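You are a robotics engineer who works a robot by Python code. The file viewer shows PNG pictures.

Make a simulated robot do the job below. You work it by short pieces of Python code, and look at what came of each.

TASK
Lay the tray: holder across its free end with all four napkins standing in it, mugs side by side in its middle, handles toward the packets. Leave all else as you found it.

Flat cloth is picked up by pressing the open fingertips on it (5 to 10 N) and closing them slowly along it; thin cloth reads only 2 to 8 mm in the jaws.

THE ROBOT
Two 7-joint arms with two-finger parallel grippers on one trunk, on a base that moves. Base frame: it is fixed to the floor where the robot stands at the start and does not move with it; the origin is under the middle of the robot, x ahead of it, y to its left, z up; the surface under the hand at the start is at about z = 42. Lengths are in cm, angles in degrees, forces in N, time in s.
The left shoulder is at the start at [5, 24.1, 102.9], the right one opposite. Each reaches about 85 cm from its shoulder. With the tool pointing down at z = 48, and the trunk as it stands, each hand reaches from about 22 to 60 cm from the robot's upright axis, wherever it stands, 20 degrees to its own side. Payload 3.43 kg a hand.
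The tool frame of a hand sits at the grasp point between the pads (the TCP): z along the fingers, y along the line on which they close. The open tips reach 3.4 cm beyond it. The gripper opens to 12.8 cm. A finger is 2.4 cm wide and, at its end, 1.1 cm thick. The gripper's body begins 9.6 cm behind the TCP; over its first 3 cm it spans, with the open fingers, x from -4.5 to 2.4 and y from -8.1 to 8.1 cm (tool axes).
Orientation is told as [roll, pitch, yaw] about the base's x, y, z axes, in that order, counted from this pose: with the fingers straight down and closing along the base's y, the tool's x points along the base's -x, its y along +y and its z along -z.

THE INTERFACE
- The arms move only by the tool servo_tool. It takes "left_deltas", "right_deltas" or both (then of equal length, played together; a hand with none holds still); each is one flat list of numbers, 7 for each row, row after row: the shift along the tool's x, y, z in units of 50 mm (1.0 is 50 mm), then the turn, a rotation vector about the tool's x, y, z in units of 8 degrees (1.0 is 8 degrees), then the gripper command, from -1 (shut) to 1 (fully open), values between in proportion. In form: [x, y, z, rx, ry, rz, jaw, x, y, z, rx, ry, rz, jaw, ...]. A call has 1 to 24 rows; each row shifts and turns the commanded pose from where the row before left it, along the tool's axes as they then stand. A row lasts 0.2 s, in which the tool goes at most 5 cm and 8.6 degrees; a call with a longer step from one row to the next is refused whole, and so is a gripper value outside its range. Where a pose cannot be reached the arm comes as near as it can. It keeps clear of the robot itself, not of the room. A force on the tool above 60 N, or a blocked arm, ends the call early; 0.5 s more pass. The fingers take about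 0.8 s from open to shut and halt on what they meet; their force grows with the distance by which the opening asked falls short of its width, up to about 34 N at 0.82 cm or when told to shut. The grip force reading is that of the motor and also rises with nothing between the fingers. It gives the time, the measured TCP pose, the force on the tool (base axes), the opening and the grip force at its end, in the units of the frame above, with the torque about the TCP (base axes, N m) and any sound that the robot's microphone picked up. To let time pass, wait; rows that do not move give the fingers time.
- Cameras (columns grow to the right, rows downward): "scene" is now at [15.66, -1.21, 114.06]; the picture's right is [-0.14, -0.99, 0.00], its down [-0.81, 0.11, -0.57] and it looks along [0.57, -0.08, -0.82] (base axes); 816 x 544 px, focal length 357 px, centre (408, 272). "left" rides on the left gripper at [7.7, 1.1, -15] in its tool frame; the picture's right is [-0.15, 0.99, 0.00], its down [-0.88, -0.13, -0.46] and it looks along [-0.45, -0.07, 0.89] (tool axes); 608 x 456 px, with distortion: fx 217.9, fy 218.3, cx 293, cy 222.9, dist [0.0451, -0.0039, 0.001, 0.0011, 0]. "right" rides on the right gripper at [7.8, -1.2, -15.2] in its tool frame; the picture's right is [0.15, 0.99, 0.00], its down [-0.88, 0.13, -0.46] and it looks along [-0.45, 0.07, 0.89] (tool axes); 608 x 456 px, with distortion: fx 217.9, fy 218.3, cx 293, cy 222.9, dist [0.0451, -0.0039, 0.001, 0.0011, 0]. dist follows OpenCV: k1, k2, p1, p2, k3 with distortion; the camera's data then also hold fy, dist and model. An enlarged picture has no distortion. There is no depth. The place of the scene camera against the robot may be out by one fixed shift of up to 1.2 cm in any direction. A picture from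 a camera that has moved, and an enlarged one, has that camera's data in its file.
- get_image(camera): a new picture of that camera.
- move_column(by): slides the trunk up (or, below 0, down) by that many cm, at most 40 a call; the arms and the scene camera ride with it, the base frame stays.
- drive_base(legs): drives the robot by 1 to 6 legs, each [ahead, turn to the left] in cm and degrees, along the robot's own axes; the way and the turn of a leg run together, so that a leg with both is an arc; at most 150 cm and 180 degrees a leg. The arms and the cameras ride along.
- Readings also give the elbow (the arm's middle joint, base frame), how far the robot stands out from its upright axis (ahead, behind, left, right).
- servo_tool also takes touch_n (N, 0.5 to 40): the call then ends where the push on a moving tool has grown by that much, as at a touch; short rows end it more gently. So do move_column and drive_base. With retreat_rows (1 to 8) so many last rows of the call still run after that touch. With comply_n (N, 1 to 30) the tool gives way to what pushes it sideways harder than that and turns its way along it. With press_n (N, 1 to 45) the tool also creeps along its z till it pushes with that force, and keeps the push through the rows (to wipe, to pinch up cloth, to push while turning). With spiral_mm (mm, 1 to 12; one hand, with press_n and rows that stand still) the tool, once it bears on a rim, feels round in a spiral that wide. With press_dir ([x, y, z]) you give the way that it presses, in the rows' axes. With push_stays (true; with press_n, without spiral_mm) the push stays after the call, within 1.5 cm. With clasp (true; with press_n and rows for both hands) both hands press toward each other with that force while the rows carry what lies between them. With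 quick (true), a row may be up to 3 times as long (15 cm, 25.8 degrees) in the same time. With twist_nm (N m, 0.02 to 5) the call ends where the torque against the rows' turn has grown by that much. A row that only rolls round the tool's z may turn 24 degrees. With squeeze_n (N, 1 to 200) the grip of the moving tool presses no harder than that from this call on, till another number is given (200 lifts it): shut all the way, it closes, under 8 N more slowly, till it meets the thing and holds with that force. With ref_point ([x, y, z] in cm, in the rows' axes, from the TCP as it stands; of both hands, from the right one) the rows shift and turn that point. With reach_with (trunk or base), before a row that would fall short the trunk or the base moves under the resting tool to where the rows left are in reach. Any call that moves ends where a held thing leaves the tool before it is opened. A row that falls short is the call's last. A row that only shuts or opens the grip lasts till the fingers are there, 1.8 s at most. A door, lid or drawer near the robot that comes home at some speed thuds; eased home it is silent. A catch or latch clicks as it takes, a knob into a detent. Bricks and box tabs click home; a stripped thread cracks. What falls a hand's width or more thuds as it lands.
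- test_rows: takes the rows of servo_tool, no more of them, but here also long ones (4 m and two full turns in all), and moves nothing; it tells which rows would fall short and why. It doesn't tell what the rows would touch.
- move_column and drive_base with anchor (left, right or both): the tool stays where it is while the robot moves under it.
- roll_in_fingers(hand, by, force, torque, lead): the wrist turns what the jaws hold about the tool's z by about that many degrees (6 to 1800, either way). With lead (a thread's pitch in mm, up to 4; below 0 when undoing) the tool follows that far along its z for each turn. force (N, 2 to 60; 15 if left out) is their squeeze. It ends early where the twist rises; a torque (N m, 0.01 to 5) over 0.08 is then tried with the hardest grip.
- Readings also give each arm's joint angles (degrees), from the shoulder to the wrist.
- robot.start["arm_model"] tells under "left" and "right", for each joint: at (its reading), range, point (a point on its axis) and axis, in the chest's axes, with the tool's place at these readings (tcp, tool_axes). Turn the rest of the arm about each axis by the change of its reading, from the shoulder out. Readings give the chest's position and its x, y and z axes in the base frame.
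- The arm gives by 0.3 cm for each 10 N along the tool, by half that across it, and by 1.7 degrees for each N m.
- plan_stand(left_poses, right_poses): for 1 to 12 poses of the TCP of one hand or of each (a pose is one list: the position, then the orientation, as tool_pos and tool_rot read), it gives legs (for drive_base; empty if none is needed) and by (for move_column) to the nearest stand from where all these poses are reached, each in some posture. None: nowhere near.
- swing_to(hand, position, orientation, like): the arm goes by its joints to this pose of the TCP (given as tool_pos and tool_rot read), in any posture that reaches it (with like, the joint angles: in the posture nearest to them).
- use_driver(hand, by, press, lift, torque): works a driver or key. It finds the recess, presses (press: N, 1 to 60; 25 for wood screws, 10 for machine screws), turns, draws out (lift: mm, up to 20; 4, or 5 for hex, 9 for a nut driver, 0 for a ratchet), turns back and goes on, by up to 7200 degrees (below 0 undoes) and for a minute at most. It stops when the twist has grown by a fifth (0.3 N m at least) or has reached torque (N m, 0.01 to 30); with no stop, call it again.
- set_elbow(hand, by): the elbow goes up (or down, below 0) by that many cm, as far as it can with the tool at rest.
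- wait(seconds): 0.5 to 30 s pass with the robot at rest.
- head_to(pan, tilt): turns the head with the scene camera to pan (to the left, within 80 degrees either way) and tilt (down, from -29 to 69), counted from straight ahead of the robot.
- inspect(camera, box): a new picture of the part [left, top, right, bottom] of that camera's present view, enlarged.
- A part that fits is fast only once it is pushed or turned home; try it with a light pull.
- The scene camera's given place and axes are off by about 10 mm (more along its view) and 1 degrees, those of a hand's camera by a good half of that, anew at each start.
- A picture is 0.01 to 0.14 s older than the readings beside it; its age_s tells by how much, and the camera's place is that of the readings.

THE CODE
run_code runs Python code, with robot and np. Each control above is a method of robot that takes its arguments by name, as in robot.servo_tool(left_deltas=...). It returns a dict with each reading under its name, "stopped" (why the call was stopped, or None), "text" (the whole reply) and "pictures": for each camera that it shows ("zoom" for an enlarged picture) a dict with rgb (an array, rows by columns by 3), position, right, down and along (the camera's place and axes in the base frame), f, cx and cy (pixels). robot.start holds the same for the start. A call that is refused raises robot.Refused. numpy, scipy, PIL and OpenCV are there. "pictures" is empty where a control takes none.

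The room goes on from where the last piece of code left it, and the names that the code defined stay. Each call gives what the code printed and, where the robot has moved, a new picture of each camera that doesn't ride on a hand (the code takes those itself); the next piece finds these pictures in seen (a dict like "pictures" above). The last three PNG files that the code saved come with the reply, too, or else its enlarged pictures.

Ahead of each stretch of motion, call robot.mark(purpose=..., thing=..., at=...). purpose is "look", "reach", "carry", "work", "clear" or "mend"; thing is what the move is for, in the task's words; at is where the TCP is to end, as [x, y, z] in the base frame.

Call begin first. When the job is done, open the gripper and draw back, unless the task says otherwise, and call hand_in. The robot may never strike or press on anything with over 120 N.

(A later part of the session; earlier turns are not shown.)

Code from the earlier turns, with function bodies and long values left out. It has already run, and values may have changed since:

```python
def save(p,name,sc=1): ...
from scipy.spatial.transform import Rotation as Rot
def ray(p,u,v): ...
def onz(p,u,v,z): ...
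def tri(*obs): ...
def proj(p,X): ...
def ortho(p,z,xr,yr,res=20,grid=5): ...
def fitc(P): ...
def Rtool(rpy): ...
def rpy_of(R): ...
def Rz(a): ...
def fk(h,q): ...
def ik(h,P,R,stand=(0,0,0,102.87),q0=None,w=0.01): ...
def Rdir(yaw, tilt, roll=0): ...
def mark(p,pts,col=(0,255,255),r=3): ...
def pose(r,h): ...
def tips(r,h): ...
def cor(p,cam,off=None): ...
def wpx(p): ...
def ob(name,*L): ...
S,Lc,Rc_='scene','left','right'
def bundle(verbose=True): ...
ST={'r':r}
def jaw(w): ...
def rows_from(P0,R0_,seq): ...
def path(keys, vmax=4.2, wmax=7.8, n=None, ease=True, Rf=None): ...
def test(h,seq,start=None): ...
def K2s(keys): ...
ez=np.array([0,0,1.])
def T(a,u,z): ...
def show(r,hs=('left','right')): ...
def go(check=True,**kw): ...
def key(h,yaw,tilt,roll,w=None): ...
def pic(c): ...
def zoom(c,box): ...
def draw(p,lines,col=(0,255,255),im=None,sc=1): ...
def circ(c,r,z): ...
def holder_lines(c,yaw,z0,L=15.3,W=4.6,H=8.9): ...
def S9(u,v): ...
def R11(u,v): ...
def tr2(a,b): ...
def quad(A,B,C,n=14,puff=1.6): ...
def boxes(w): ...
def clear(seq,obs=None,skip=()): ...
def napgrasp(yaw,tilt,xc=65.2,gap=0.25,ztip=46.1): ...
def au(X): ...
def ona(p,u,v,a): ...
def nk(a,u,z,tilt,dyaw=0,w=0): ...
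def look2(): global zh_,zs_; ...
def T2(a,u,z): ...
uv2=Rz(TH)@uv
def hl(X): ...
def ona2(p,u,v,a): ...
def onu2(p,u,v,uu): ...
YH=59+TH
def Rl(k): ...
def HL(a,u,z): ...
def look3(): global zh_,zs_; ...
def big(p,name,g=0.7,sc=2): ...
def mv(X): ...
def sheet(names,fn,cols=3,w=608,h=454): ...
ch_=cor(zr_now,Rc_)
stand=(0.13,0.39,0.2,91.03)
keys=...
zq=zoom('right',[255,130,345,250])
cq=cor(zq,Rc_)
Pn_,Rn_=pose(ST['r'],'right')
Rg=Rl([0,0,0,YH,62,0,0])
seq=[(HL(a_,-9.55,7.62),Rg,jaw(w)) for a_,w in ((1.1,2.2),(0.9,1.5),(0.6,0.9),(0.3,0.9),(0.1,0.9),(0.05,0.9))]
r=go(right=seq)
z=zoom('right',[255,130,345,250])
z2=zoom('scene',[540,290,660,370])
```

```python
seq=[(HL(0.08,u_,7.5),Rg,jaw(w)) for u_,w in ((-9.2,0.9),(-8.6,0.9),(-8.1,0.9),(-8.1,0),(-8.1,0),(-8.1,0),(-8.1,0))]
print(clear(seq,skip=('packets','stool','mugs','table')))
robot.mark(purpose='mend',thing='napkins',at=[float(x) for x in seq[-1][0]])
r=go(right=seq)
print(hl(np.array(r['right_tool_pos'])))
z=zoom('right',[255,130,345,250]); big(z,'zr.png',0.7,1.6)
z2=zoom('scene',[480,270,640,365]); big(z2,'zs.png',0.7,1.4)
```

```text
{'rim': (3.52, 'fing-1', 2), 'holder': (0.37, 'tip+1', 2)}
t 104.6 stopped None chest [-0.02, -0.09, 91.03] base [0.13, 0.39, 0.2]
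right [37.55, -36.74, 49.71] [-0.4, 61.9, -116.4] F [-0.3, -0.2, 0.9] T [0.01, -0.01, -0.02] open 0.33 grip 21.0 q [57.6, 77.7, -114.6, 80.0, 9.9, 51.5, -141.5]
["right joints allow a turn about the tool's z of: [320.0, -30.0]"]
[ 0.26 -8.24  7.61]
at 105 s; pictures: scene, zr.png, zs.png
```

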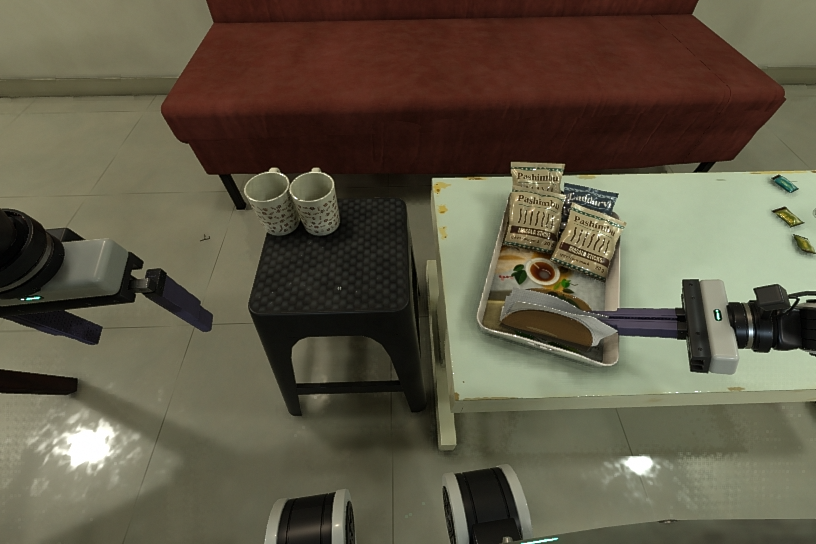

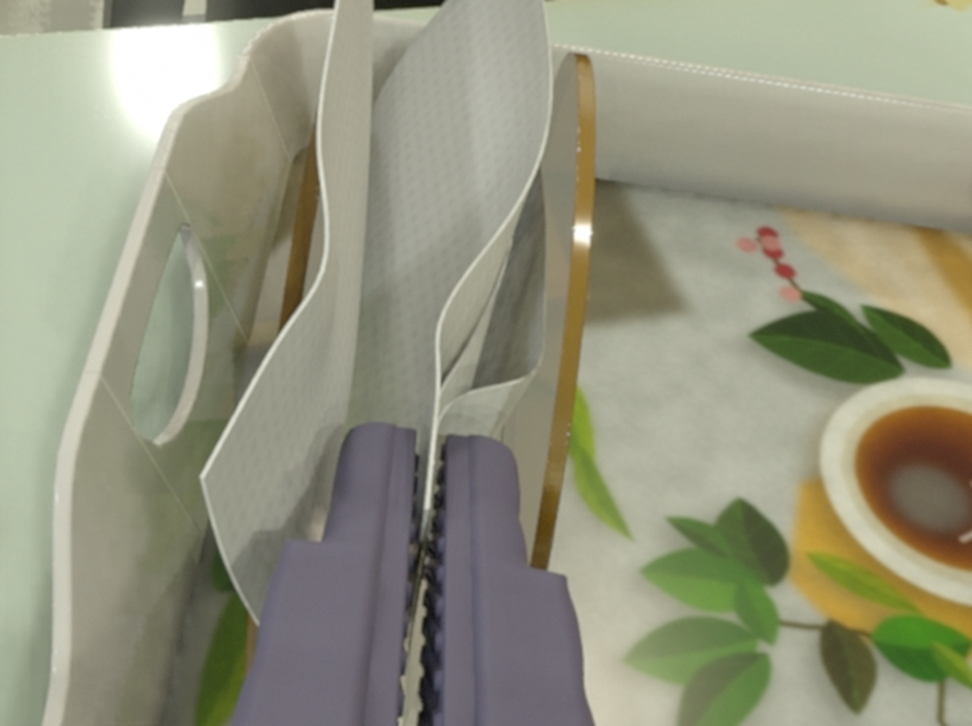

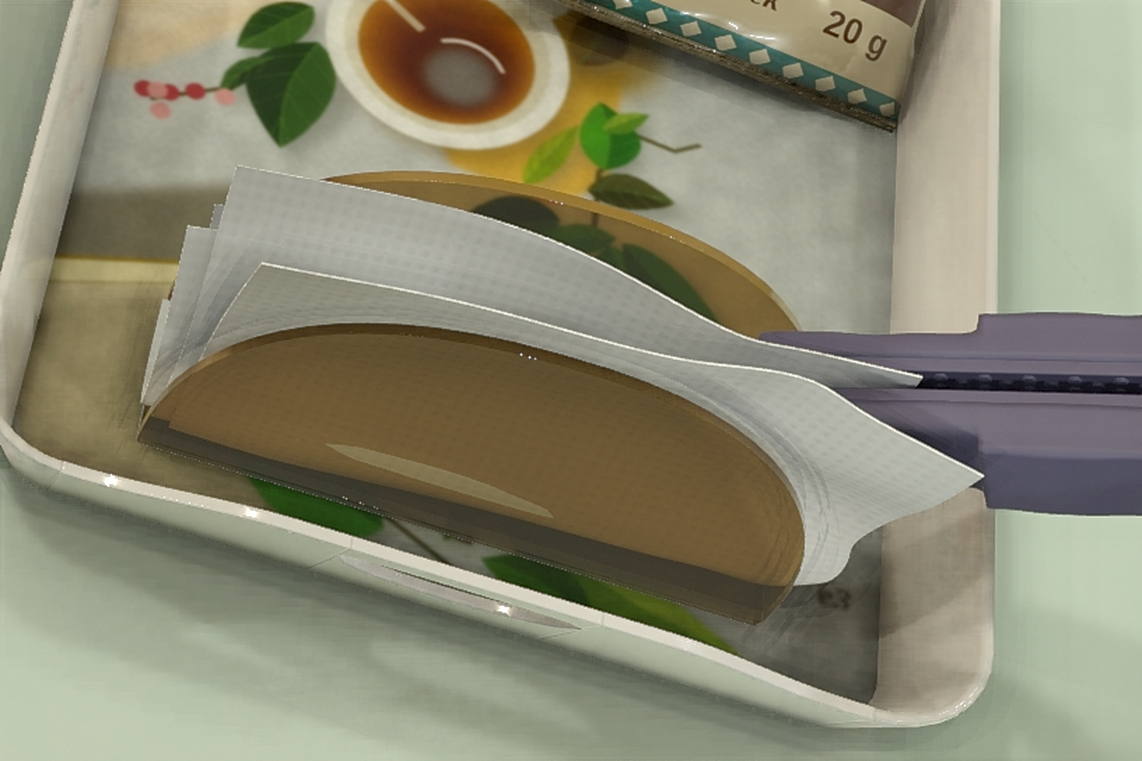

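```python
from scipy.spatial.transform import Slerp
def slf(*Rs):
    rs=Rot.from_matrix(Rs); an=np.r_[0,np.cumsum(np.degrees((rs[:-1].inv()*rs[1:]).magnitude()))+1e-6*np.arange(1,len(Rs))]
    sl=Slerp(an,rs); return an,(lambda k:sl(float(np.clip(k[3],0,an[-1]))).as_matrix())
PSI=76.; dI=np.array([np.cos(np.radians(PSI)),np.sin(np.radians(PSI)),0]); nI=np.array([dI[1],-dI[0],0])
PRI=np.array([37.5,-34.,66.5])
Pr_,Rr_=pose(ST['r'],'right'); Pl_,Rl_=pose(ST['r'],'left')
keysR=[list(Pr_)+[YH,62,0,0],list(HL(0.3,-8.9,10.5))+[YH,63,0,0],list(HL(0.3,-9.8,15))+[YH,64,0,0],list(HL(0.3,-9.6,20.5))+[YH,65,0,0],list(PRI)+[PSI,65,0,0]]
NI=22
seqR=path(keysR,vmax=1.2,wmax=4,n=NI,Rf=Rl)
RLI=Rdir(PSI-180,90,180); PLW=PRI+dI*24-ez*4.5+nI*0.7
an,Rf_=slf(Rl_,RLI); print(an)
keysL=[list(Pl_)+[0,0,0,12.8],list(PLW+dI*14+nI*(-3)+ez*0.5)+[an[1]*0.62,0,0,9],list(PLW)+[an[1],0,0,7]]
seqL=path(keysL,n=NI,Rf=Rf_)
print(clear(seqR)); print(clear(seqL))
d_={'left_deltas':rows_from(Pl_,Rl_,seqL),'right_deltas':rows_from(Pr_,Rr_,seqR)}
for k_,v_ in d_.items():
    v_=np.array(v_).reshape(-1,7); print(k_,np.linalg.norm(v_[:,:3],axis=1).max(),np.linalg.norm(v_[:,3:6],axis=1).max())
print(robot.test_rows(**d_)['text'])
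q_=np.array(ST['r']['left_joint angles'])
for s_ in seqL[::3]:
    o_=ik('left',s_[0],s_[1],stand,q_); q_=o_[0]; print(o_)
print(PLW)
```

```text
[  0.         117.90381976]
{'packets': (12.82, 'fing+1', 0), 'rim': (4.18, 'tip-1', 0), 'table': (5.51, 'tip+1', 0), 'stool': (29.01, 'tip-1', 0), 'holder': (0.62, 'tip+1', 1), 'mugs': (47.2, 'tip+1', 21)}
{'packets': (24.96, 'tip-1', 21), 'rim': (15.53, 'tip+1', 21), 'table': (18.37, 'tip+1', 18), 'stool': (11.8, 'wrist', 21), 'holder': (15.28, 'tip-1', 21), 'mugs': (9.61, 'body', 18)}
left_deltas 0.4313419910572127 0.7206834887735769
right_deltas 0.18461927847460538 0.31147362967540465
every row is in reach
(array([ 45.,  59., -48., 121.,  68., -97.,  52.]), 0.0, array([18., 50., 80.]))
(array([  49.,   47.,  -48.,  108.,   77., -102.,   60.]), 0.0, array([23., 46., 78.]))
(array([  51.,   36.,  -47.,   94.,   85., -103.,   66.]), 0.0, array([26., 42., 76.]))
(array([  50.,   28.,  -45.,   82.,   92., -101.,   72.]), 0.0, array([27., 38., 74.]))
(array([ 47.,  21., -42.,  73.,  98., -96.,  78.]), 0.0, array([28., 34., 72.]))
(array([ 43.,  14., -39.,  67., 103., -90.,  82.]), 0.0, array([27., 31., 70.]))
(array([ 37.,   8., -36.,  63., 107., -83.,  86.]), 0.0, array([25., 28., 67.]))
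(array([ 32.,   3., -34.,  61., 110., -77.,  87.]), 0.0, array([23., 25., 66.]))
[ 43.9853325 -10.8822479  62.       ]
at 105 s; pictures: scene
```

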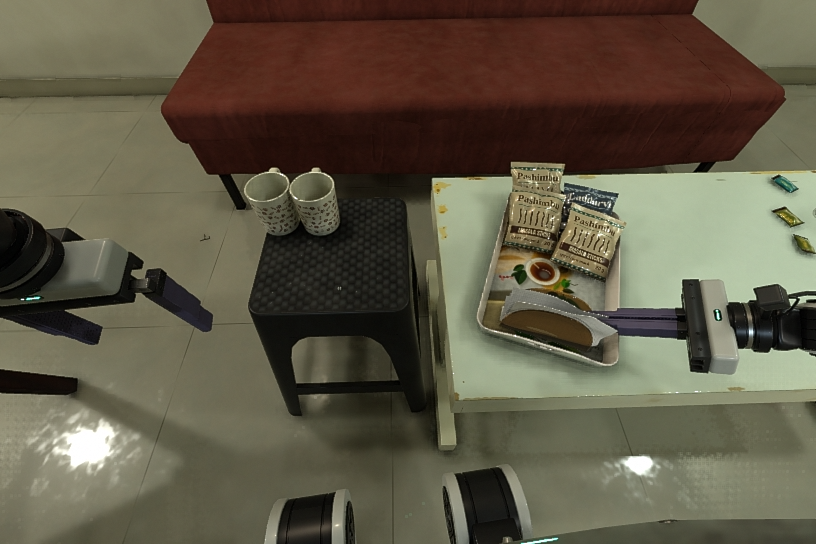

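```python
robot.mark(purpose='mend',thing='napkins',at=[float(x) for x in PRI])
r=go(left=seqL[:11],right=seqR[:11])
print(hl(np.array(r['right_tool_pos'])))
z=zoom('right',[235,90,365,263]); big(z,'zr.png',0.7,1.6)
z2=zoom('scene',[480,240,680,373]); big(z2,'zs.png',0.7,1.4)
```

```text
t 107.3 stopped None chest [-0.02, -0.09, 91.03] base [0.13, 0.39, 0.2]
left [44.29, 7.99, 62.32] [-23.4, 39.2, 23.0] F [-0.5, -0.2, 0.4] T [-0.03, 0.01, 0.0] open 9.65 grip 0.1 q [48.9, 25.9, -43.0, 78.8, 93.7, -100.0, 73.3]
right [36.77, -37.99, 59.12] [0.3, 64.4, -116.7] F [-0.6, 0.5, 0.4] T [-0.04, -0.04, 0.03] open 0.33 grip 20.3 q [64.2, 91.9, -108.0, 92.3, -2.7, 53.0, -126.9]
["left joints allow a turn about the tool's z of: [240.0, -100.0]", "right joints allow a turn about the tool's z of: [300.0, -40.0]"]
[ 0.12 -9.7  17.02]
at 108 s; pictures: scene, zr.png, zs.png
```

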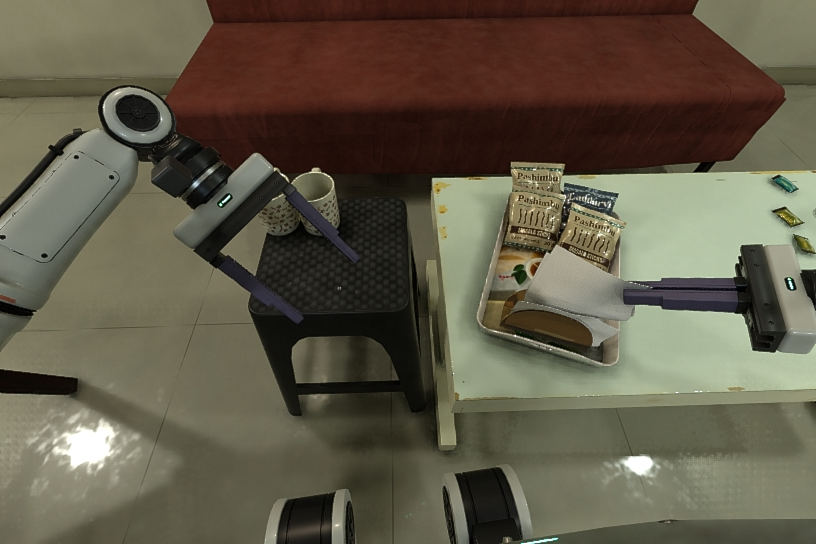

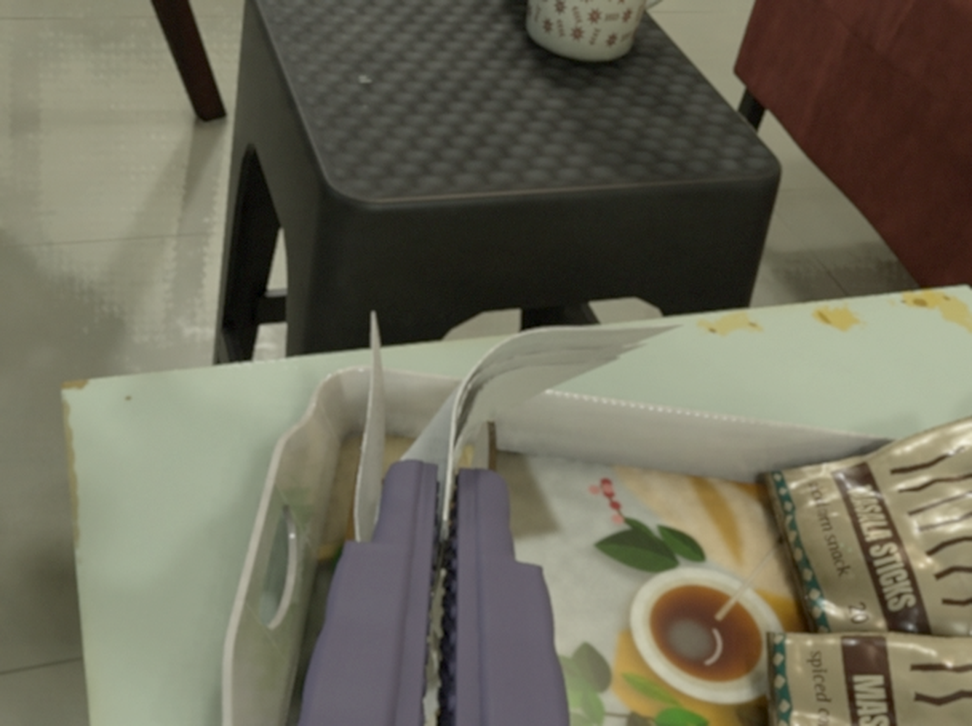

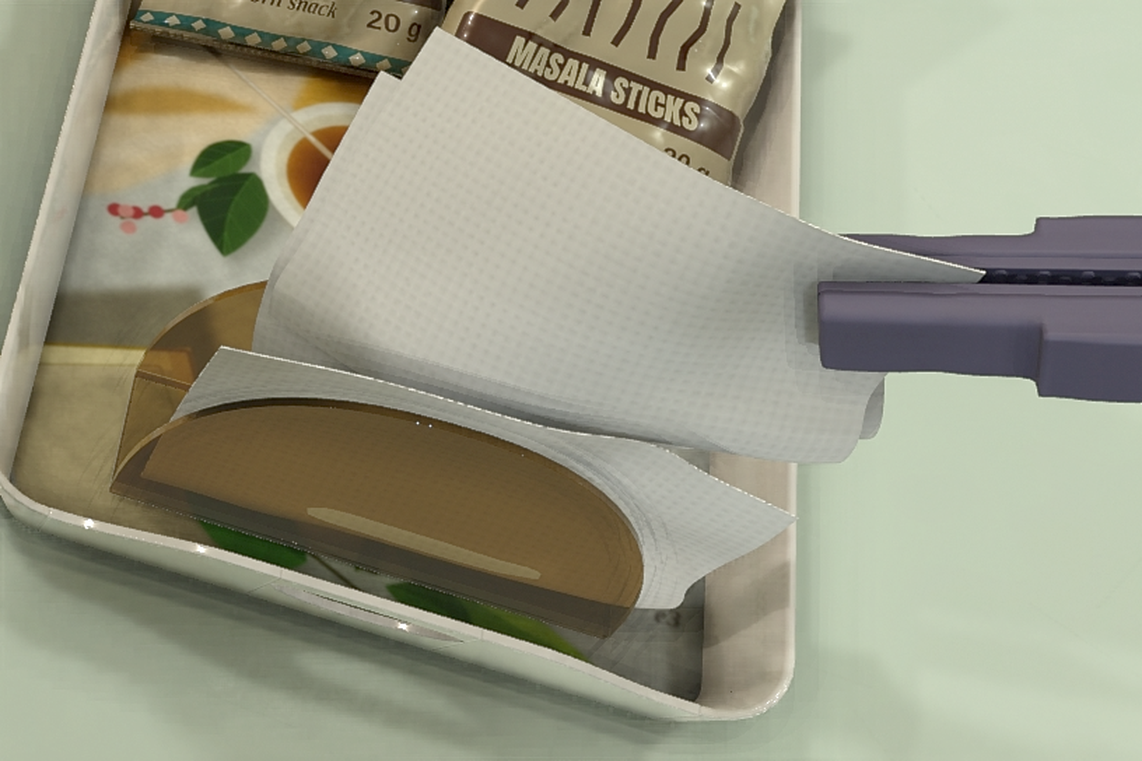

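```python
pl=pic('left'); big(pl,'l.png',0.7,1.8)
print(proj(pl,[HL(0,8,10),HL(0,-8,15),HL(0,0,0)]))
zs_l=zoom('scene',[480,240,680,373]); zr_l=zoom('right',[235,90,365,263])
```

```text
[[182.19802981 161.42231459]
 [130.76816671  88.53743653]
 [208.73273666 157.40841711]]
at 111 s; pictures: l.png
```

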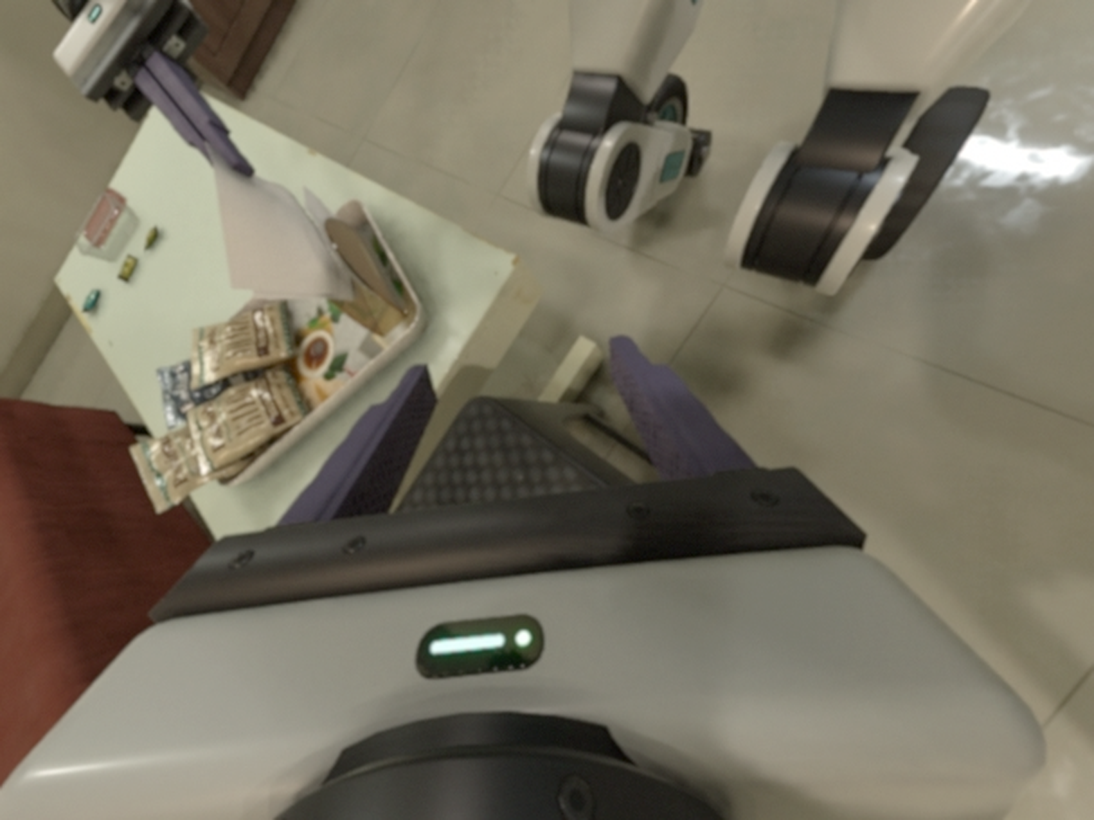

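```python
zl_l=zoom('left',[105,80,245,185]); big(zl_l,'zl.png',0.8,2)
zl_2=zoom('left',[150,130,230,190]); big(zl_2,'zl2.png',0.9,2)
zs_l=zoom('scene',[480,240,680,373]); big(zs_l,'zs.png',0.7,1.4)
```

```text
at 114 s; pictures: zl.png, zl2.png, zs.png
```

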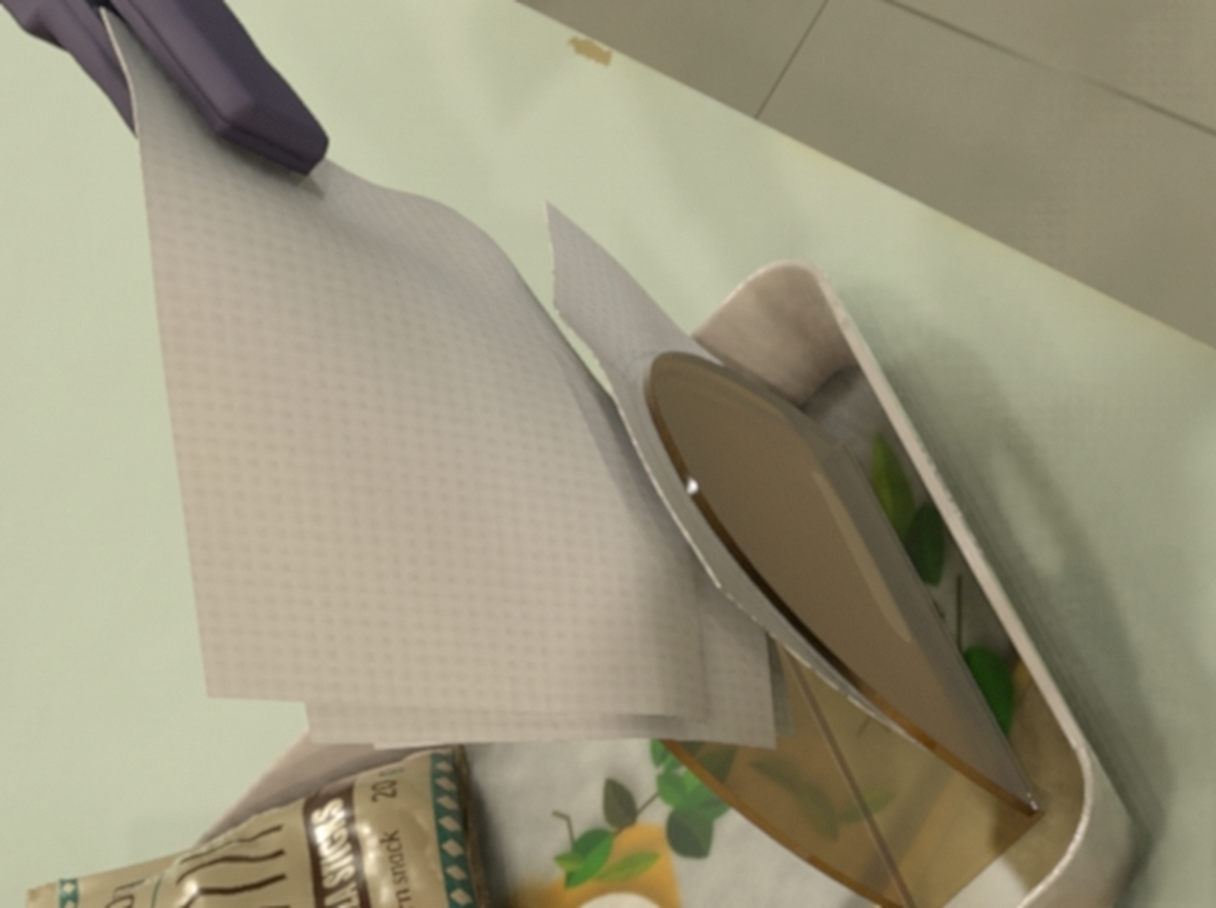

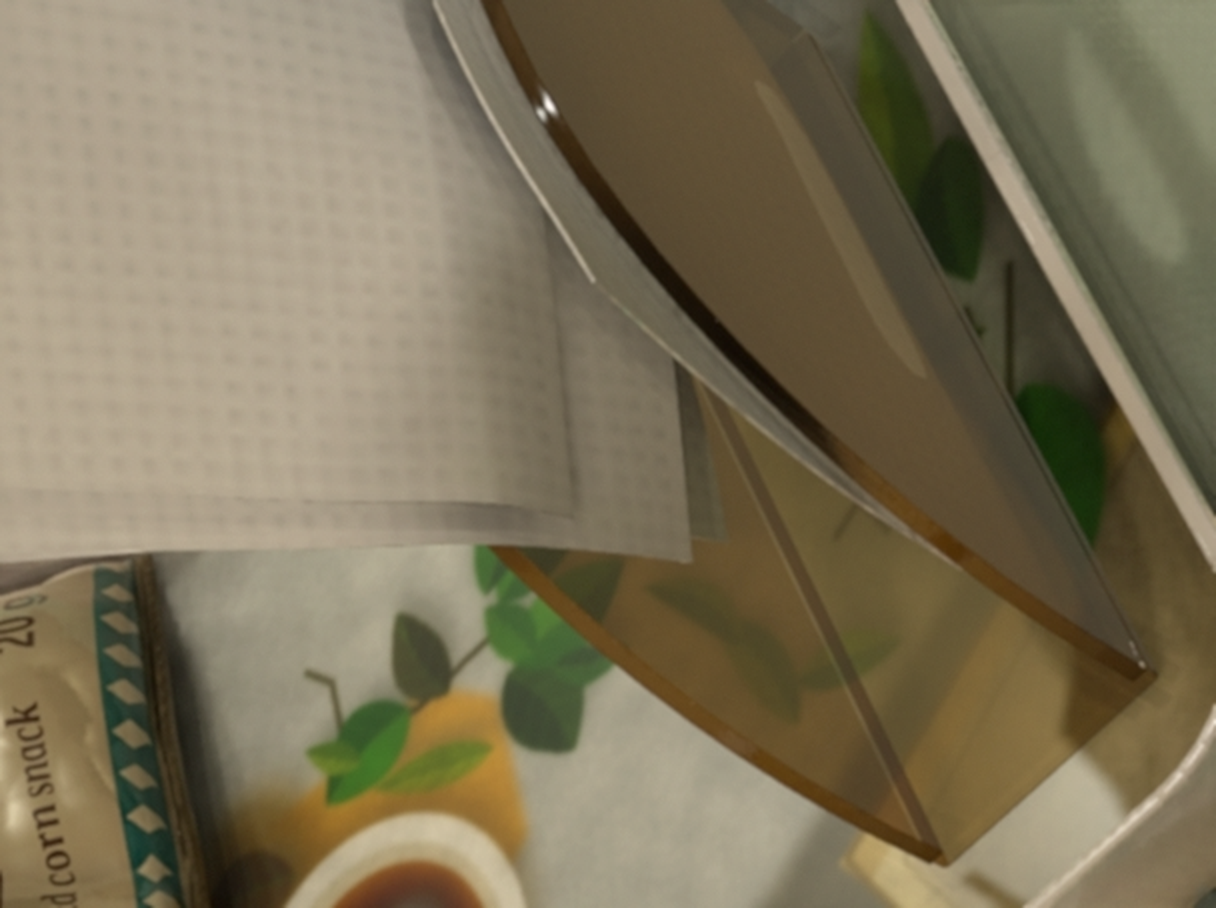

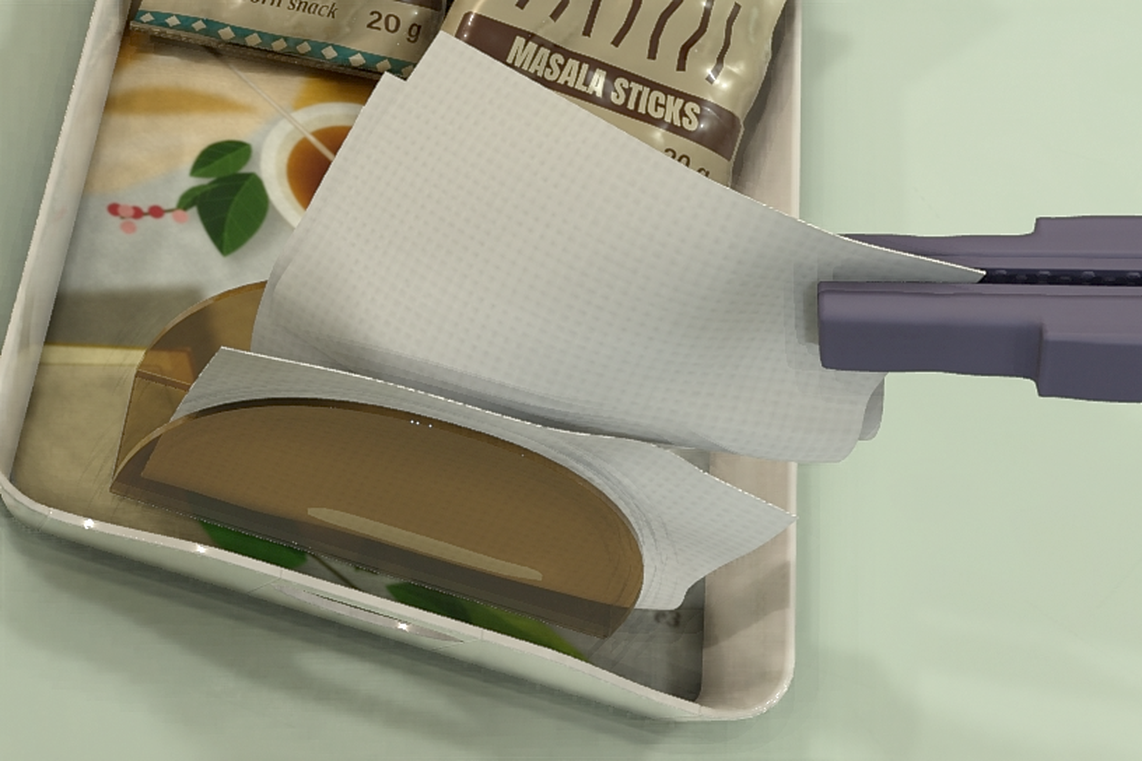

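```python
zs_l=zoom('scene',[480,240,680,373]); zl_l=zoom('left',[105,80,245,185]); zr_l=zoom('right',[235,90,365,263])
c_s=cor(zs_l,S); c_l=cor(zl_l,Lc); c_r=cor(zr_l,Rc_)
for nm,(a,b) in {'n2 TL':((440,33),(208,695)),'n3 TL':((386,72),(310,742)),'n2 TR':((984,272),(104,10)),'n1 TL':((221,348),(720,587)),'n1 TR':((797,518),(547,201))}.items():
    X,e=tri((c_s,a[0]/1.4,a[1]/1.4),(c_l,b[0]/2,b[1]/2)); print(nm,hl(X),e)
def curve_tri(pA,ptsA,pB,ptsB):
    B=np.array(ptsB,float); t=np.linspace(0,len(B)-1,400); Bd=np.c_[np.interp(t,np.arange(len(B)),B[:,0]),np.interp(t,np.arange(len(B)),B[:,1])]
    out=[]
    for a in ptsA:
        best=min((tri((pA,*a),(pB,*b)) for b in Bd),key=lambda x:x[1][0]); out.append(best)
    return out
eS=np.array([(386,72),(350,135),(310,205),(275,268),(262,300),(253,345)])/1.4
eL=np.array([(310,742),(450,742),(600,738),(690,737),(776,747)])/2
for X,e in curve_tri(c_s,eS,c_l,eL): print(hl(X),e)
for b in ((706,720),(776,747),(793,733)):
    print(b,[hl(onu2(c_l,b[0]/2,b[1]/2,uu)) for uu in (4,5,6)])
z=zoom('scene',[505,235,565,325]); big(z,'zs.png',0.9,1.5)
z=zoom('scene',[595,275,655,335]); big(z,'zs2.png',0.9,1.3)
z=zoom('right',[285,185,315,270]); big(z,'zr.png',0.6,1.8)
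```

```text
n2 TL [ 7.14  2.88 14.29] [0.01, 0.01]
n3 TL [ 6.66  3.81 12.68] [0.01, 0.01]
n2 TR [ 0.04 -9.01 18.24] [0.06, 0.06]
n1 TL [-2.65  6.54 10.49] [0.03, 0.03]
n1 TR [-2.54 -8.69  9.87] [0.07, 0.07]
[ 6.66  3.81 12.68] [0.01, 0.01]
[ 5.28  4.23 11.24] [0.01, 0.01]
[3.65 4.71 9.63] [0.0, 0.0]
[2.2  5.11 8.16] [0.0, 0.0]
[1.57 5.18 7.31] [0.0, 0.0]
[1.04 4.93 5.67] [0.0, 0.0]
(706, 720) [array([1.58, 4.  , 6.43]), array([1.07, 5.  , 7.22]), array([0.55, 6.  , 8.  ])]
(776, 747) [array([1.33, 4.  , 4.51]), array([0.83, 5.  , 5.35]), array([0.32, 6.  , 6.19])]
(793, 733) [array([0.77, 4.  , 4.47]), array([0.28, 5.  , 5.3 ]), array([-0.21,  6.  ,  6.14])]
at 114 s; pictures: zs.png, zs2.png, zr.png
```

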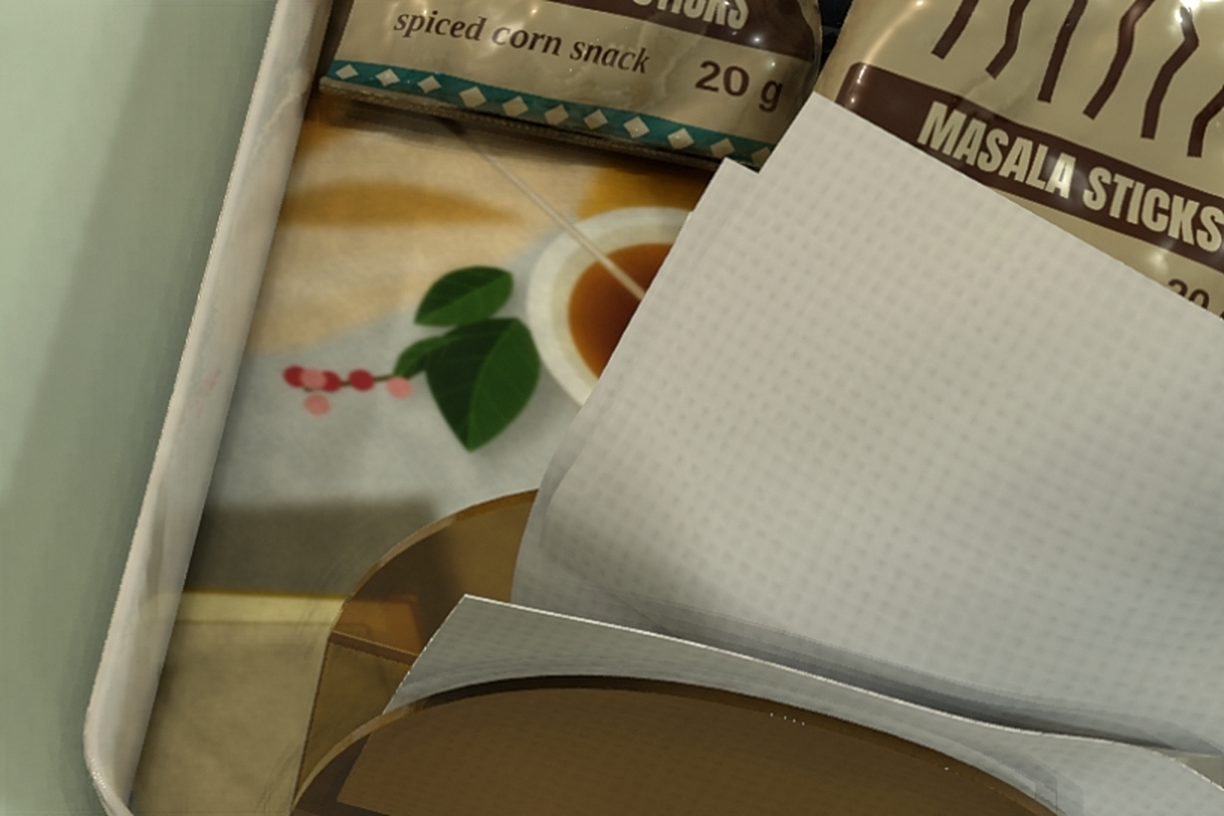

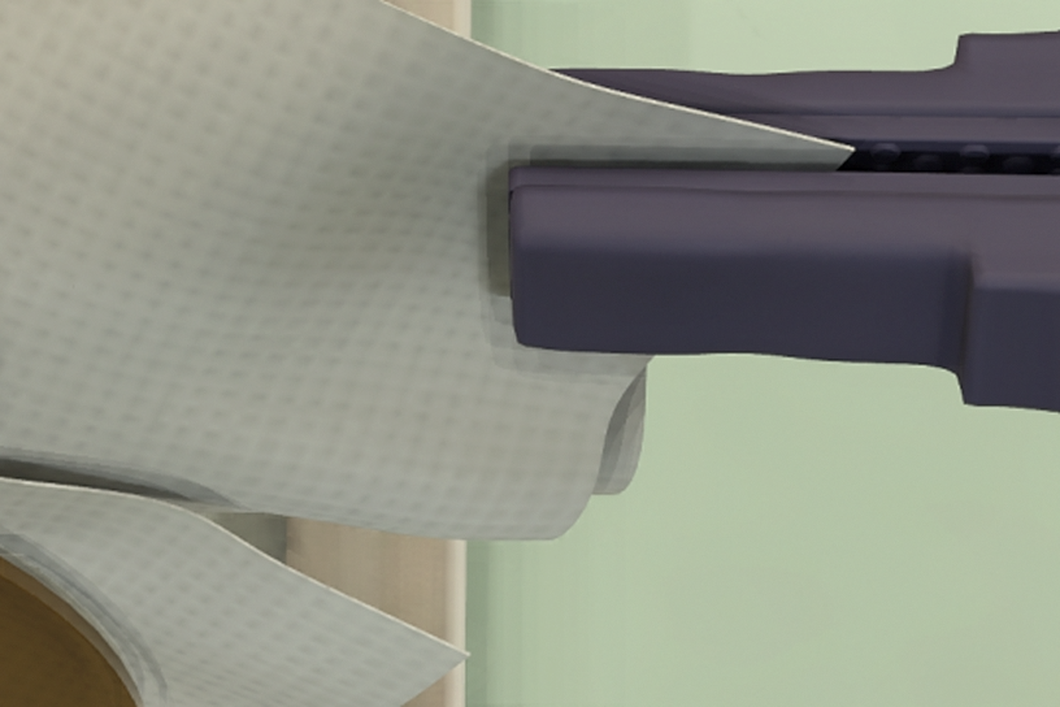

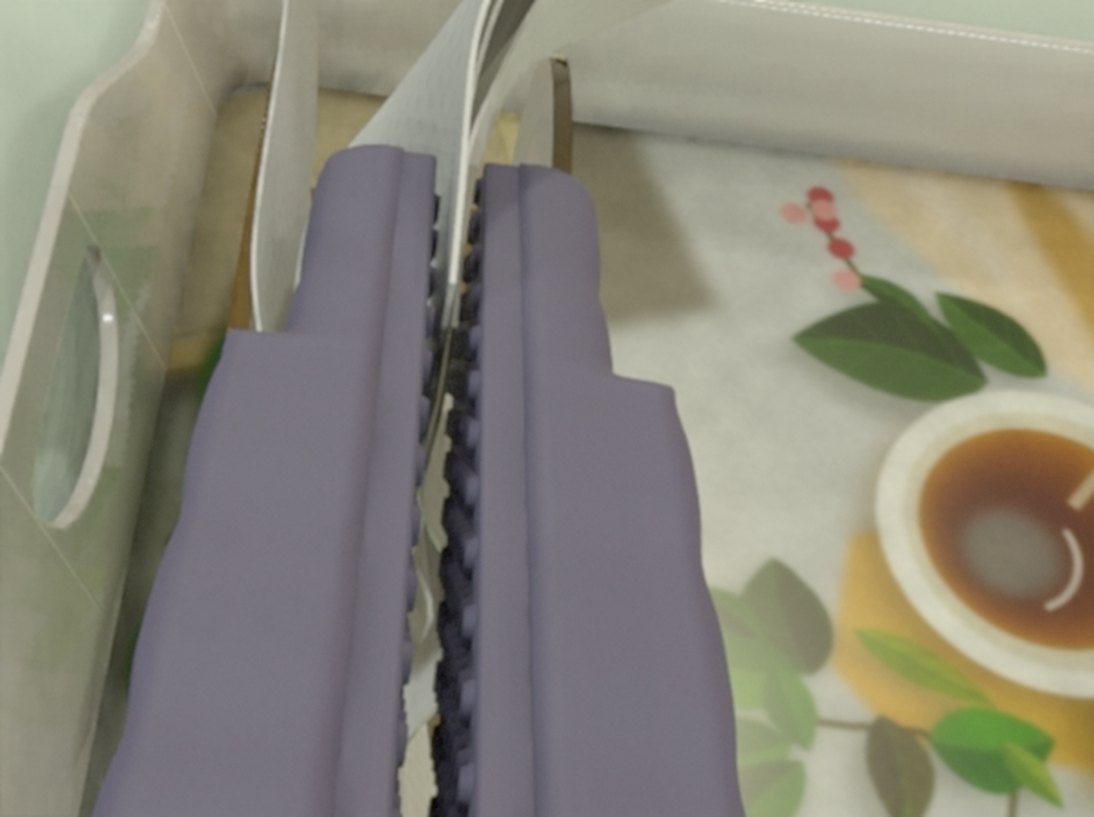

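```python
qL=np.array(ST['r']['left_joint angles']); qR=np.array(ST['r']['right_joint angles'])
for cz in (91,84):
  for tl in (10,25,35,45,55):
    P_=HL(0,0.5+3.4*np.sin(np.radians(tl)),8.2+3.4*np.cos(np.radians(tl)))
    print(cz,tl,ik('left',P_,Rdir(YH-180,tl,180),(0.13,0.39,0.2,cz),qL),ik('left',P_,Rdir(YH-180,tl,0),(0.13,0.39,0.2,cz),qL)[:2])
for hd in (-10,-20,-30):
  for tl in (10,30):
    P_=HL(0,0.5+3.4*np.sin(np.radians(tl)),8.2+3.4*np.cos(np.radians(tl)))
    print('heading',hd,tl,ik('left',P_,Rdir(YH-180,tl,180),(0.13,0.39,hd,91),qL),'R look',ik('right',HL(0,-17.5,13),Rdir(YH,68,180),(0.13,0.39,hd,91),qR)[:2])
```

```text
91 10 (array([ 68., -21., -90.,  54.,  75., -69., 138.]), 6.63, array([31., 12., 81.])) (array([ 68., -21., -90.,  54.,  75., -69., -42.]), 6.62)
91 25 (array([ 68., -21., -90.,  45.,  89., -62., 125.]), 3.4, array([31., 12., 80.])) (array([ 68., -21., -90.,  45.,  89., -62., -55.]), 3.4)
91 35 (array([ 66., -21., -90.,  38., 101., -59., 113.]), 1.98, array([31., 12., 80.])) (array([ 66., -21., -90.,  38., 101., -59., -67.]), 1.97)
91 45 (array([ 64., -21., -89.,  31., 115., -58.,  99.]), 1.3, array([30., 12., 78.])) (array([ 64., -21., -89.,  31., 114., -58., -81.]), 1.3)
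91 55 (array([ 61., -21., -89.,  24., 127., -60.,  85.]), 1.43, array([30., 12., 77.])) (array([ 61., -21., -88.,  24., 127., -60., -95.]), 1.43)
84 10 (array([ 78., -21., -90.,  57.,  84., -73., 141.]), 6.14, array([33., 12., 78.])) (array([ 78., -21., -90.,  57.,  84., -73., -39.]), 6.13)
84 25 (array([ 77., -21., -90.,  48.,  97., -66., 129.]), 2.63, array([33., 12., 77.])) (array([ 77., -21., -90.,  48.,  97., -66., -51.]), 2.62)
84 35 (array([ 74., -21., -90.,  42., 107., -63., 118.]), 0.92, array([32., 12., 76.])) (array([ 74., -21., -89.,  42., 106., -63., -62.]), 0.92)
84 45 (array([ 66., -21., -75.,  36., 101., -66., 107.]), 0.03, array([31., 12., 73.])) (array([ 66., -21., -75.,  36., 101., -67., -73.]), 0.04)
84 55 (array([ 59., -21., -60.,  32.,  96., -70.,  97.]), 0.01, array([30., 12., 70.])) (array([ 59., -21., -60.,  32.,  95., -70., -83.]), 0.02)
heading -10 10 (array([ 71., -21., -90.,  43.,  79., -72., 138.]), 1.91, array([33.,  6., 82.])) R look (array([  59.,   73., -107.,   65.,    1.,   72., -133.]), 0.0)
heading -10 30 (array([ 55., -16., -60.,  45.,  64., -74., 121.]), 0.0, array([32.,  9., 75.])) R look (array([  59.,   73., -107.,   65.,    1.,   72., -133.]), 0.0)
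heading -20 10 (array([ 59., -13., -64.,  51.,  53., -86., 139.]), 0.0, array([34.,  4., 76.])) R look (array([  64.,   58., -107.,   57.,   -5.,   74., -127.]), 0.0)
heading -20 30 (array([ 49.,  -2., -54.,  63.,  59., -77., 130.]), 0.0, array([35., 11., 72.])) R look (array([  64.,   58., -107.,   57.,   -5.,   74., -127.]), 0.0)
heading -30 10 (array([ 53.,   0., -57.,  68.,  49., -91., 146.]), 0.0, array([38.,  5., 73.])) R look (array([  67.,   40., -108.,   42.,   -7.,   80., -124.]), 0.01)
heading -30 30 (array([ 42.,  10., -47.,  78.,  57., -80., 136.]), 0.0, array([37., 11., 69.])) R look (array([  67.,   40., -108.,   42.,   -7.,   80., -124.]), 0.01)
at 114 s; pictures: none, as the robot has not moved
```

```python
PSI=78.; dI=np.array([np.cos(np.radians(PSI)),np.sin(np.radians(PSI)),0]); nI=np.array([dI[1],-dI[0],0])
PRI=np.array([39.,-27.5,74.5])
Pr_,Rr_=pose(ST['r'],'right'); Pl_,Rl_=pose(ST['r'],'left')
keysR=[list(Pr_)+[YH,64.4,0,0],list(HL(0.3,-7.3,22))+[YH,46,0,0],list(HL(0.3,-4.3,27.5))+[YH+2,27,0,0],list(PRI)+[PSI,14,0,0]]
NI=14
seqR=path(keysR,n=NI,Rf=Rl)
RLI=Rdir(PSI-180,90,180); PLW=PRI+dI*19-ez*6.5
an,Rf_=slf(Rl_,RLI); print(an)
keysL=[list(Pl_)+[0,0,0,9.65],list(PLW)+[an[1],0,0,5]]
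seqL=path(keysL,n=NI,Rf=Rf_)
print(clear(seqR)); print(clear(seqL))
d_={'left_deltas':rows_from(Pl_,Rl_,seqL),'right_deltas':rows_from(Pr_,Rr_,seqR)}
for k_,v_ in d_.items():
    v_=np.array(v_).reshape(-1,7); print(k_,np.linalg.norm(v_[:,:3],axis=1).max(),np.linalg.norm(v_[:,3:6],axis=1).max())
print(robot.test_rows(**d_)['text'])
q_=np.array(ST['r']['right_joint angles'])
for s_ in seqR[1::3]:
    o_=ik('right',s_[0],s_[1],stand,q_); q_=o_[0]; 
    bl=s_[0]+s_[1]@Rg.T@(uv2*15.8-ez*9.5); print(o_,hl(bl))
print(PLW, ik('left',PLW-dI*14,RLI,stand,qL), ik('left',PLW-dI*14+ez*2,Rdir(PSI-180,40,180),stand,qL))
```

```text
[ 0.         59.26711859]
{'packets': (18.39, 'tip+1', 0), 'rim': (10.57, 'tip-1', 0), 'table': (15.06, 'tip+1', 0), 'stool': (32.86, 'tip-1', 2), 'holder': (7.5, 'tip+1', 0), 'mugs': (44.34, 'tip+1', 13)}
{'packets': (31.34, 'tip-1', 13), 'rim': (21.43, 'tip+1', 10), 'table': (22.65, 'tip+1', 7), 'stool': (13.81, 'tip+1', 0), 'holder': (20.73, 'tip-1', 13), 'mugs': (13.46, 'body', 10)}
left_deltas 0.28729556139479917 0.5950513813801352
right_deltas 0.37039282148104424 0.5614385696732335
every row is in reach
(array([  65.,   96., -102.,   98.,  -16.,   49., -113.]), 0.0, array([  4., -55.,  91.])) [0.2  6.2  8.13]
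(array([ 66.,  98., -88., 110., -46.,  48., -78.]), 0.0, array([  3., -55.,  92.])) [0.31 5.16 8.58]
(array([ 73.,  93., -78., 115., -68.,  62., -49.]), 0.0, array([  6., -55.,  91.])) [0.38 3.66 9.88]
(array([ 81.,  82., -74., 118., -76.,  81., -35.]), 0.0, array([ 11., -54.,  91.])) [-1.57  3.28 12.42]
(array([ 86.,  73., -73., 119., -77.,  90., -31.]), 0.0, array([ 16., -53.,  91.])) [-3.43  4.08 14.3 ]
[42.95032213 -8.91519559 68.        ] (array([ 30.,  -7., -40.,  71.,  99., -62., 100.]), 0.0, array([22., 19., 65.])) (array([ 55., -13., -51.,  78.,  63., -86., 147.]), 0.0, array([30., 16., 75.]))
at 114 s; pictures: scene
```

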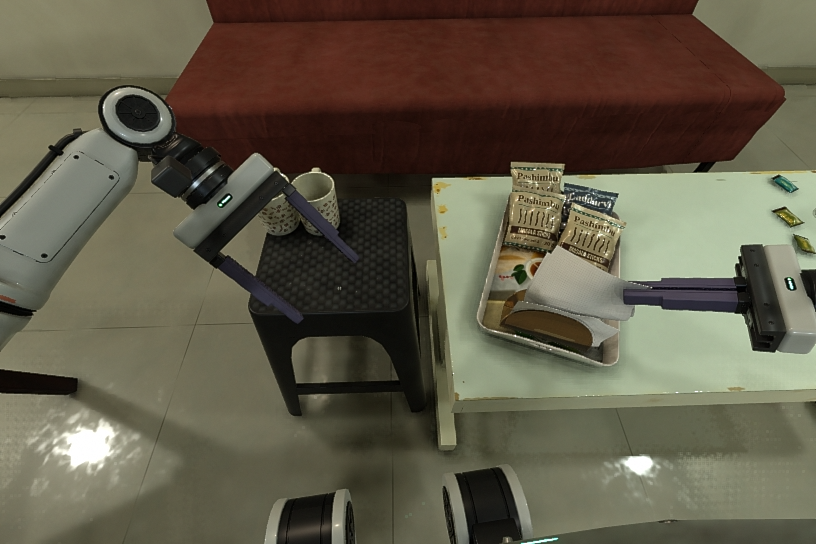

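```python
PRI=np.array([40.5,-27.5,75.5])
keysR[-1]=list(PRI)+[PSI,14,0,0]; seqR=path(keysR,n=NI,Rf=Rl)
PLW=PRI+dI*19-ez*6.5; keysL[-1]=list(PLW)+[an[1],0,0,5]; seqL=path(keysL,n=NI,Rf=Rf_)
robot.mark(purpose='mend',thing='napkins',at=[float(x) for x in PRI])
r=go(left=seqL,right=seqR)
pl=pic('left'); big(pl,'l.png',0.7,1.8)
z2=zoom('scene',[470,180,740,360]); big(z2,'zs.png',0.7,1.4)
z=zoom('right',[220,110,380,270]); big(z,'zr.png',0.7,1.6)
```

```text
t 117.6 stopped None chest [-0.03, -0.09, 91.0] base [0.13, 0.39, 0.2]
left [44.32, -8.77, 68.92] [-147.1, 90.0, -68.7] F [0.4, -0.9, -0.5] T [0.0, 0.02, 0.02] open 4.94 grip 0.0 q [31.9, 9.5, -32.7, 76.7, 111.2, -72.8, 100.0]
right [40.36, -27.61, 75.71] [0.0, 14.3, -101.8] F [0.3, -0.2, 0.7] T [-0.03, 0.02, -0.04] open 0.31 grip 21.3 q [87.3, 69.9, -72.2, 114.9, -76.7, 92.1, -31.6]
["left joints allow a turn about the tool's z of: [270.0, -90.0]", "right joints allow a turn about the tool's z of: [200.0, -140.0]"]
at 118 s; pictures: scene, l.png, zs.png, zr.png
```

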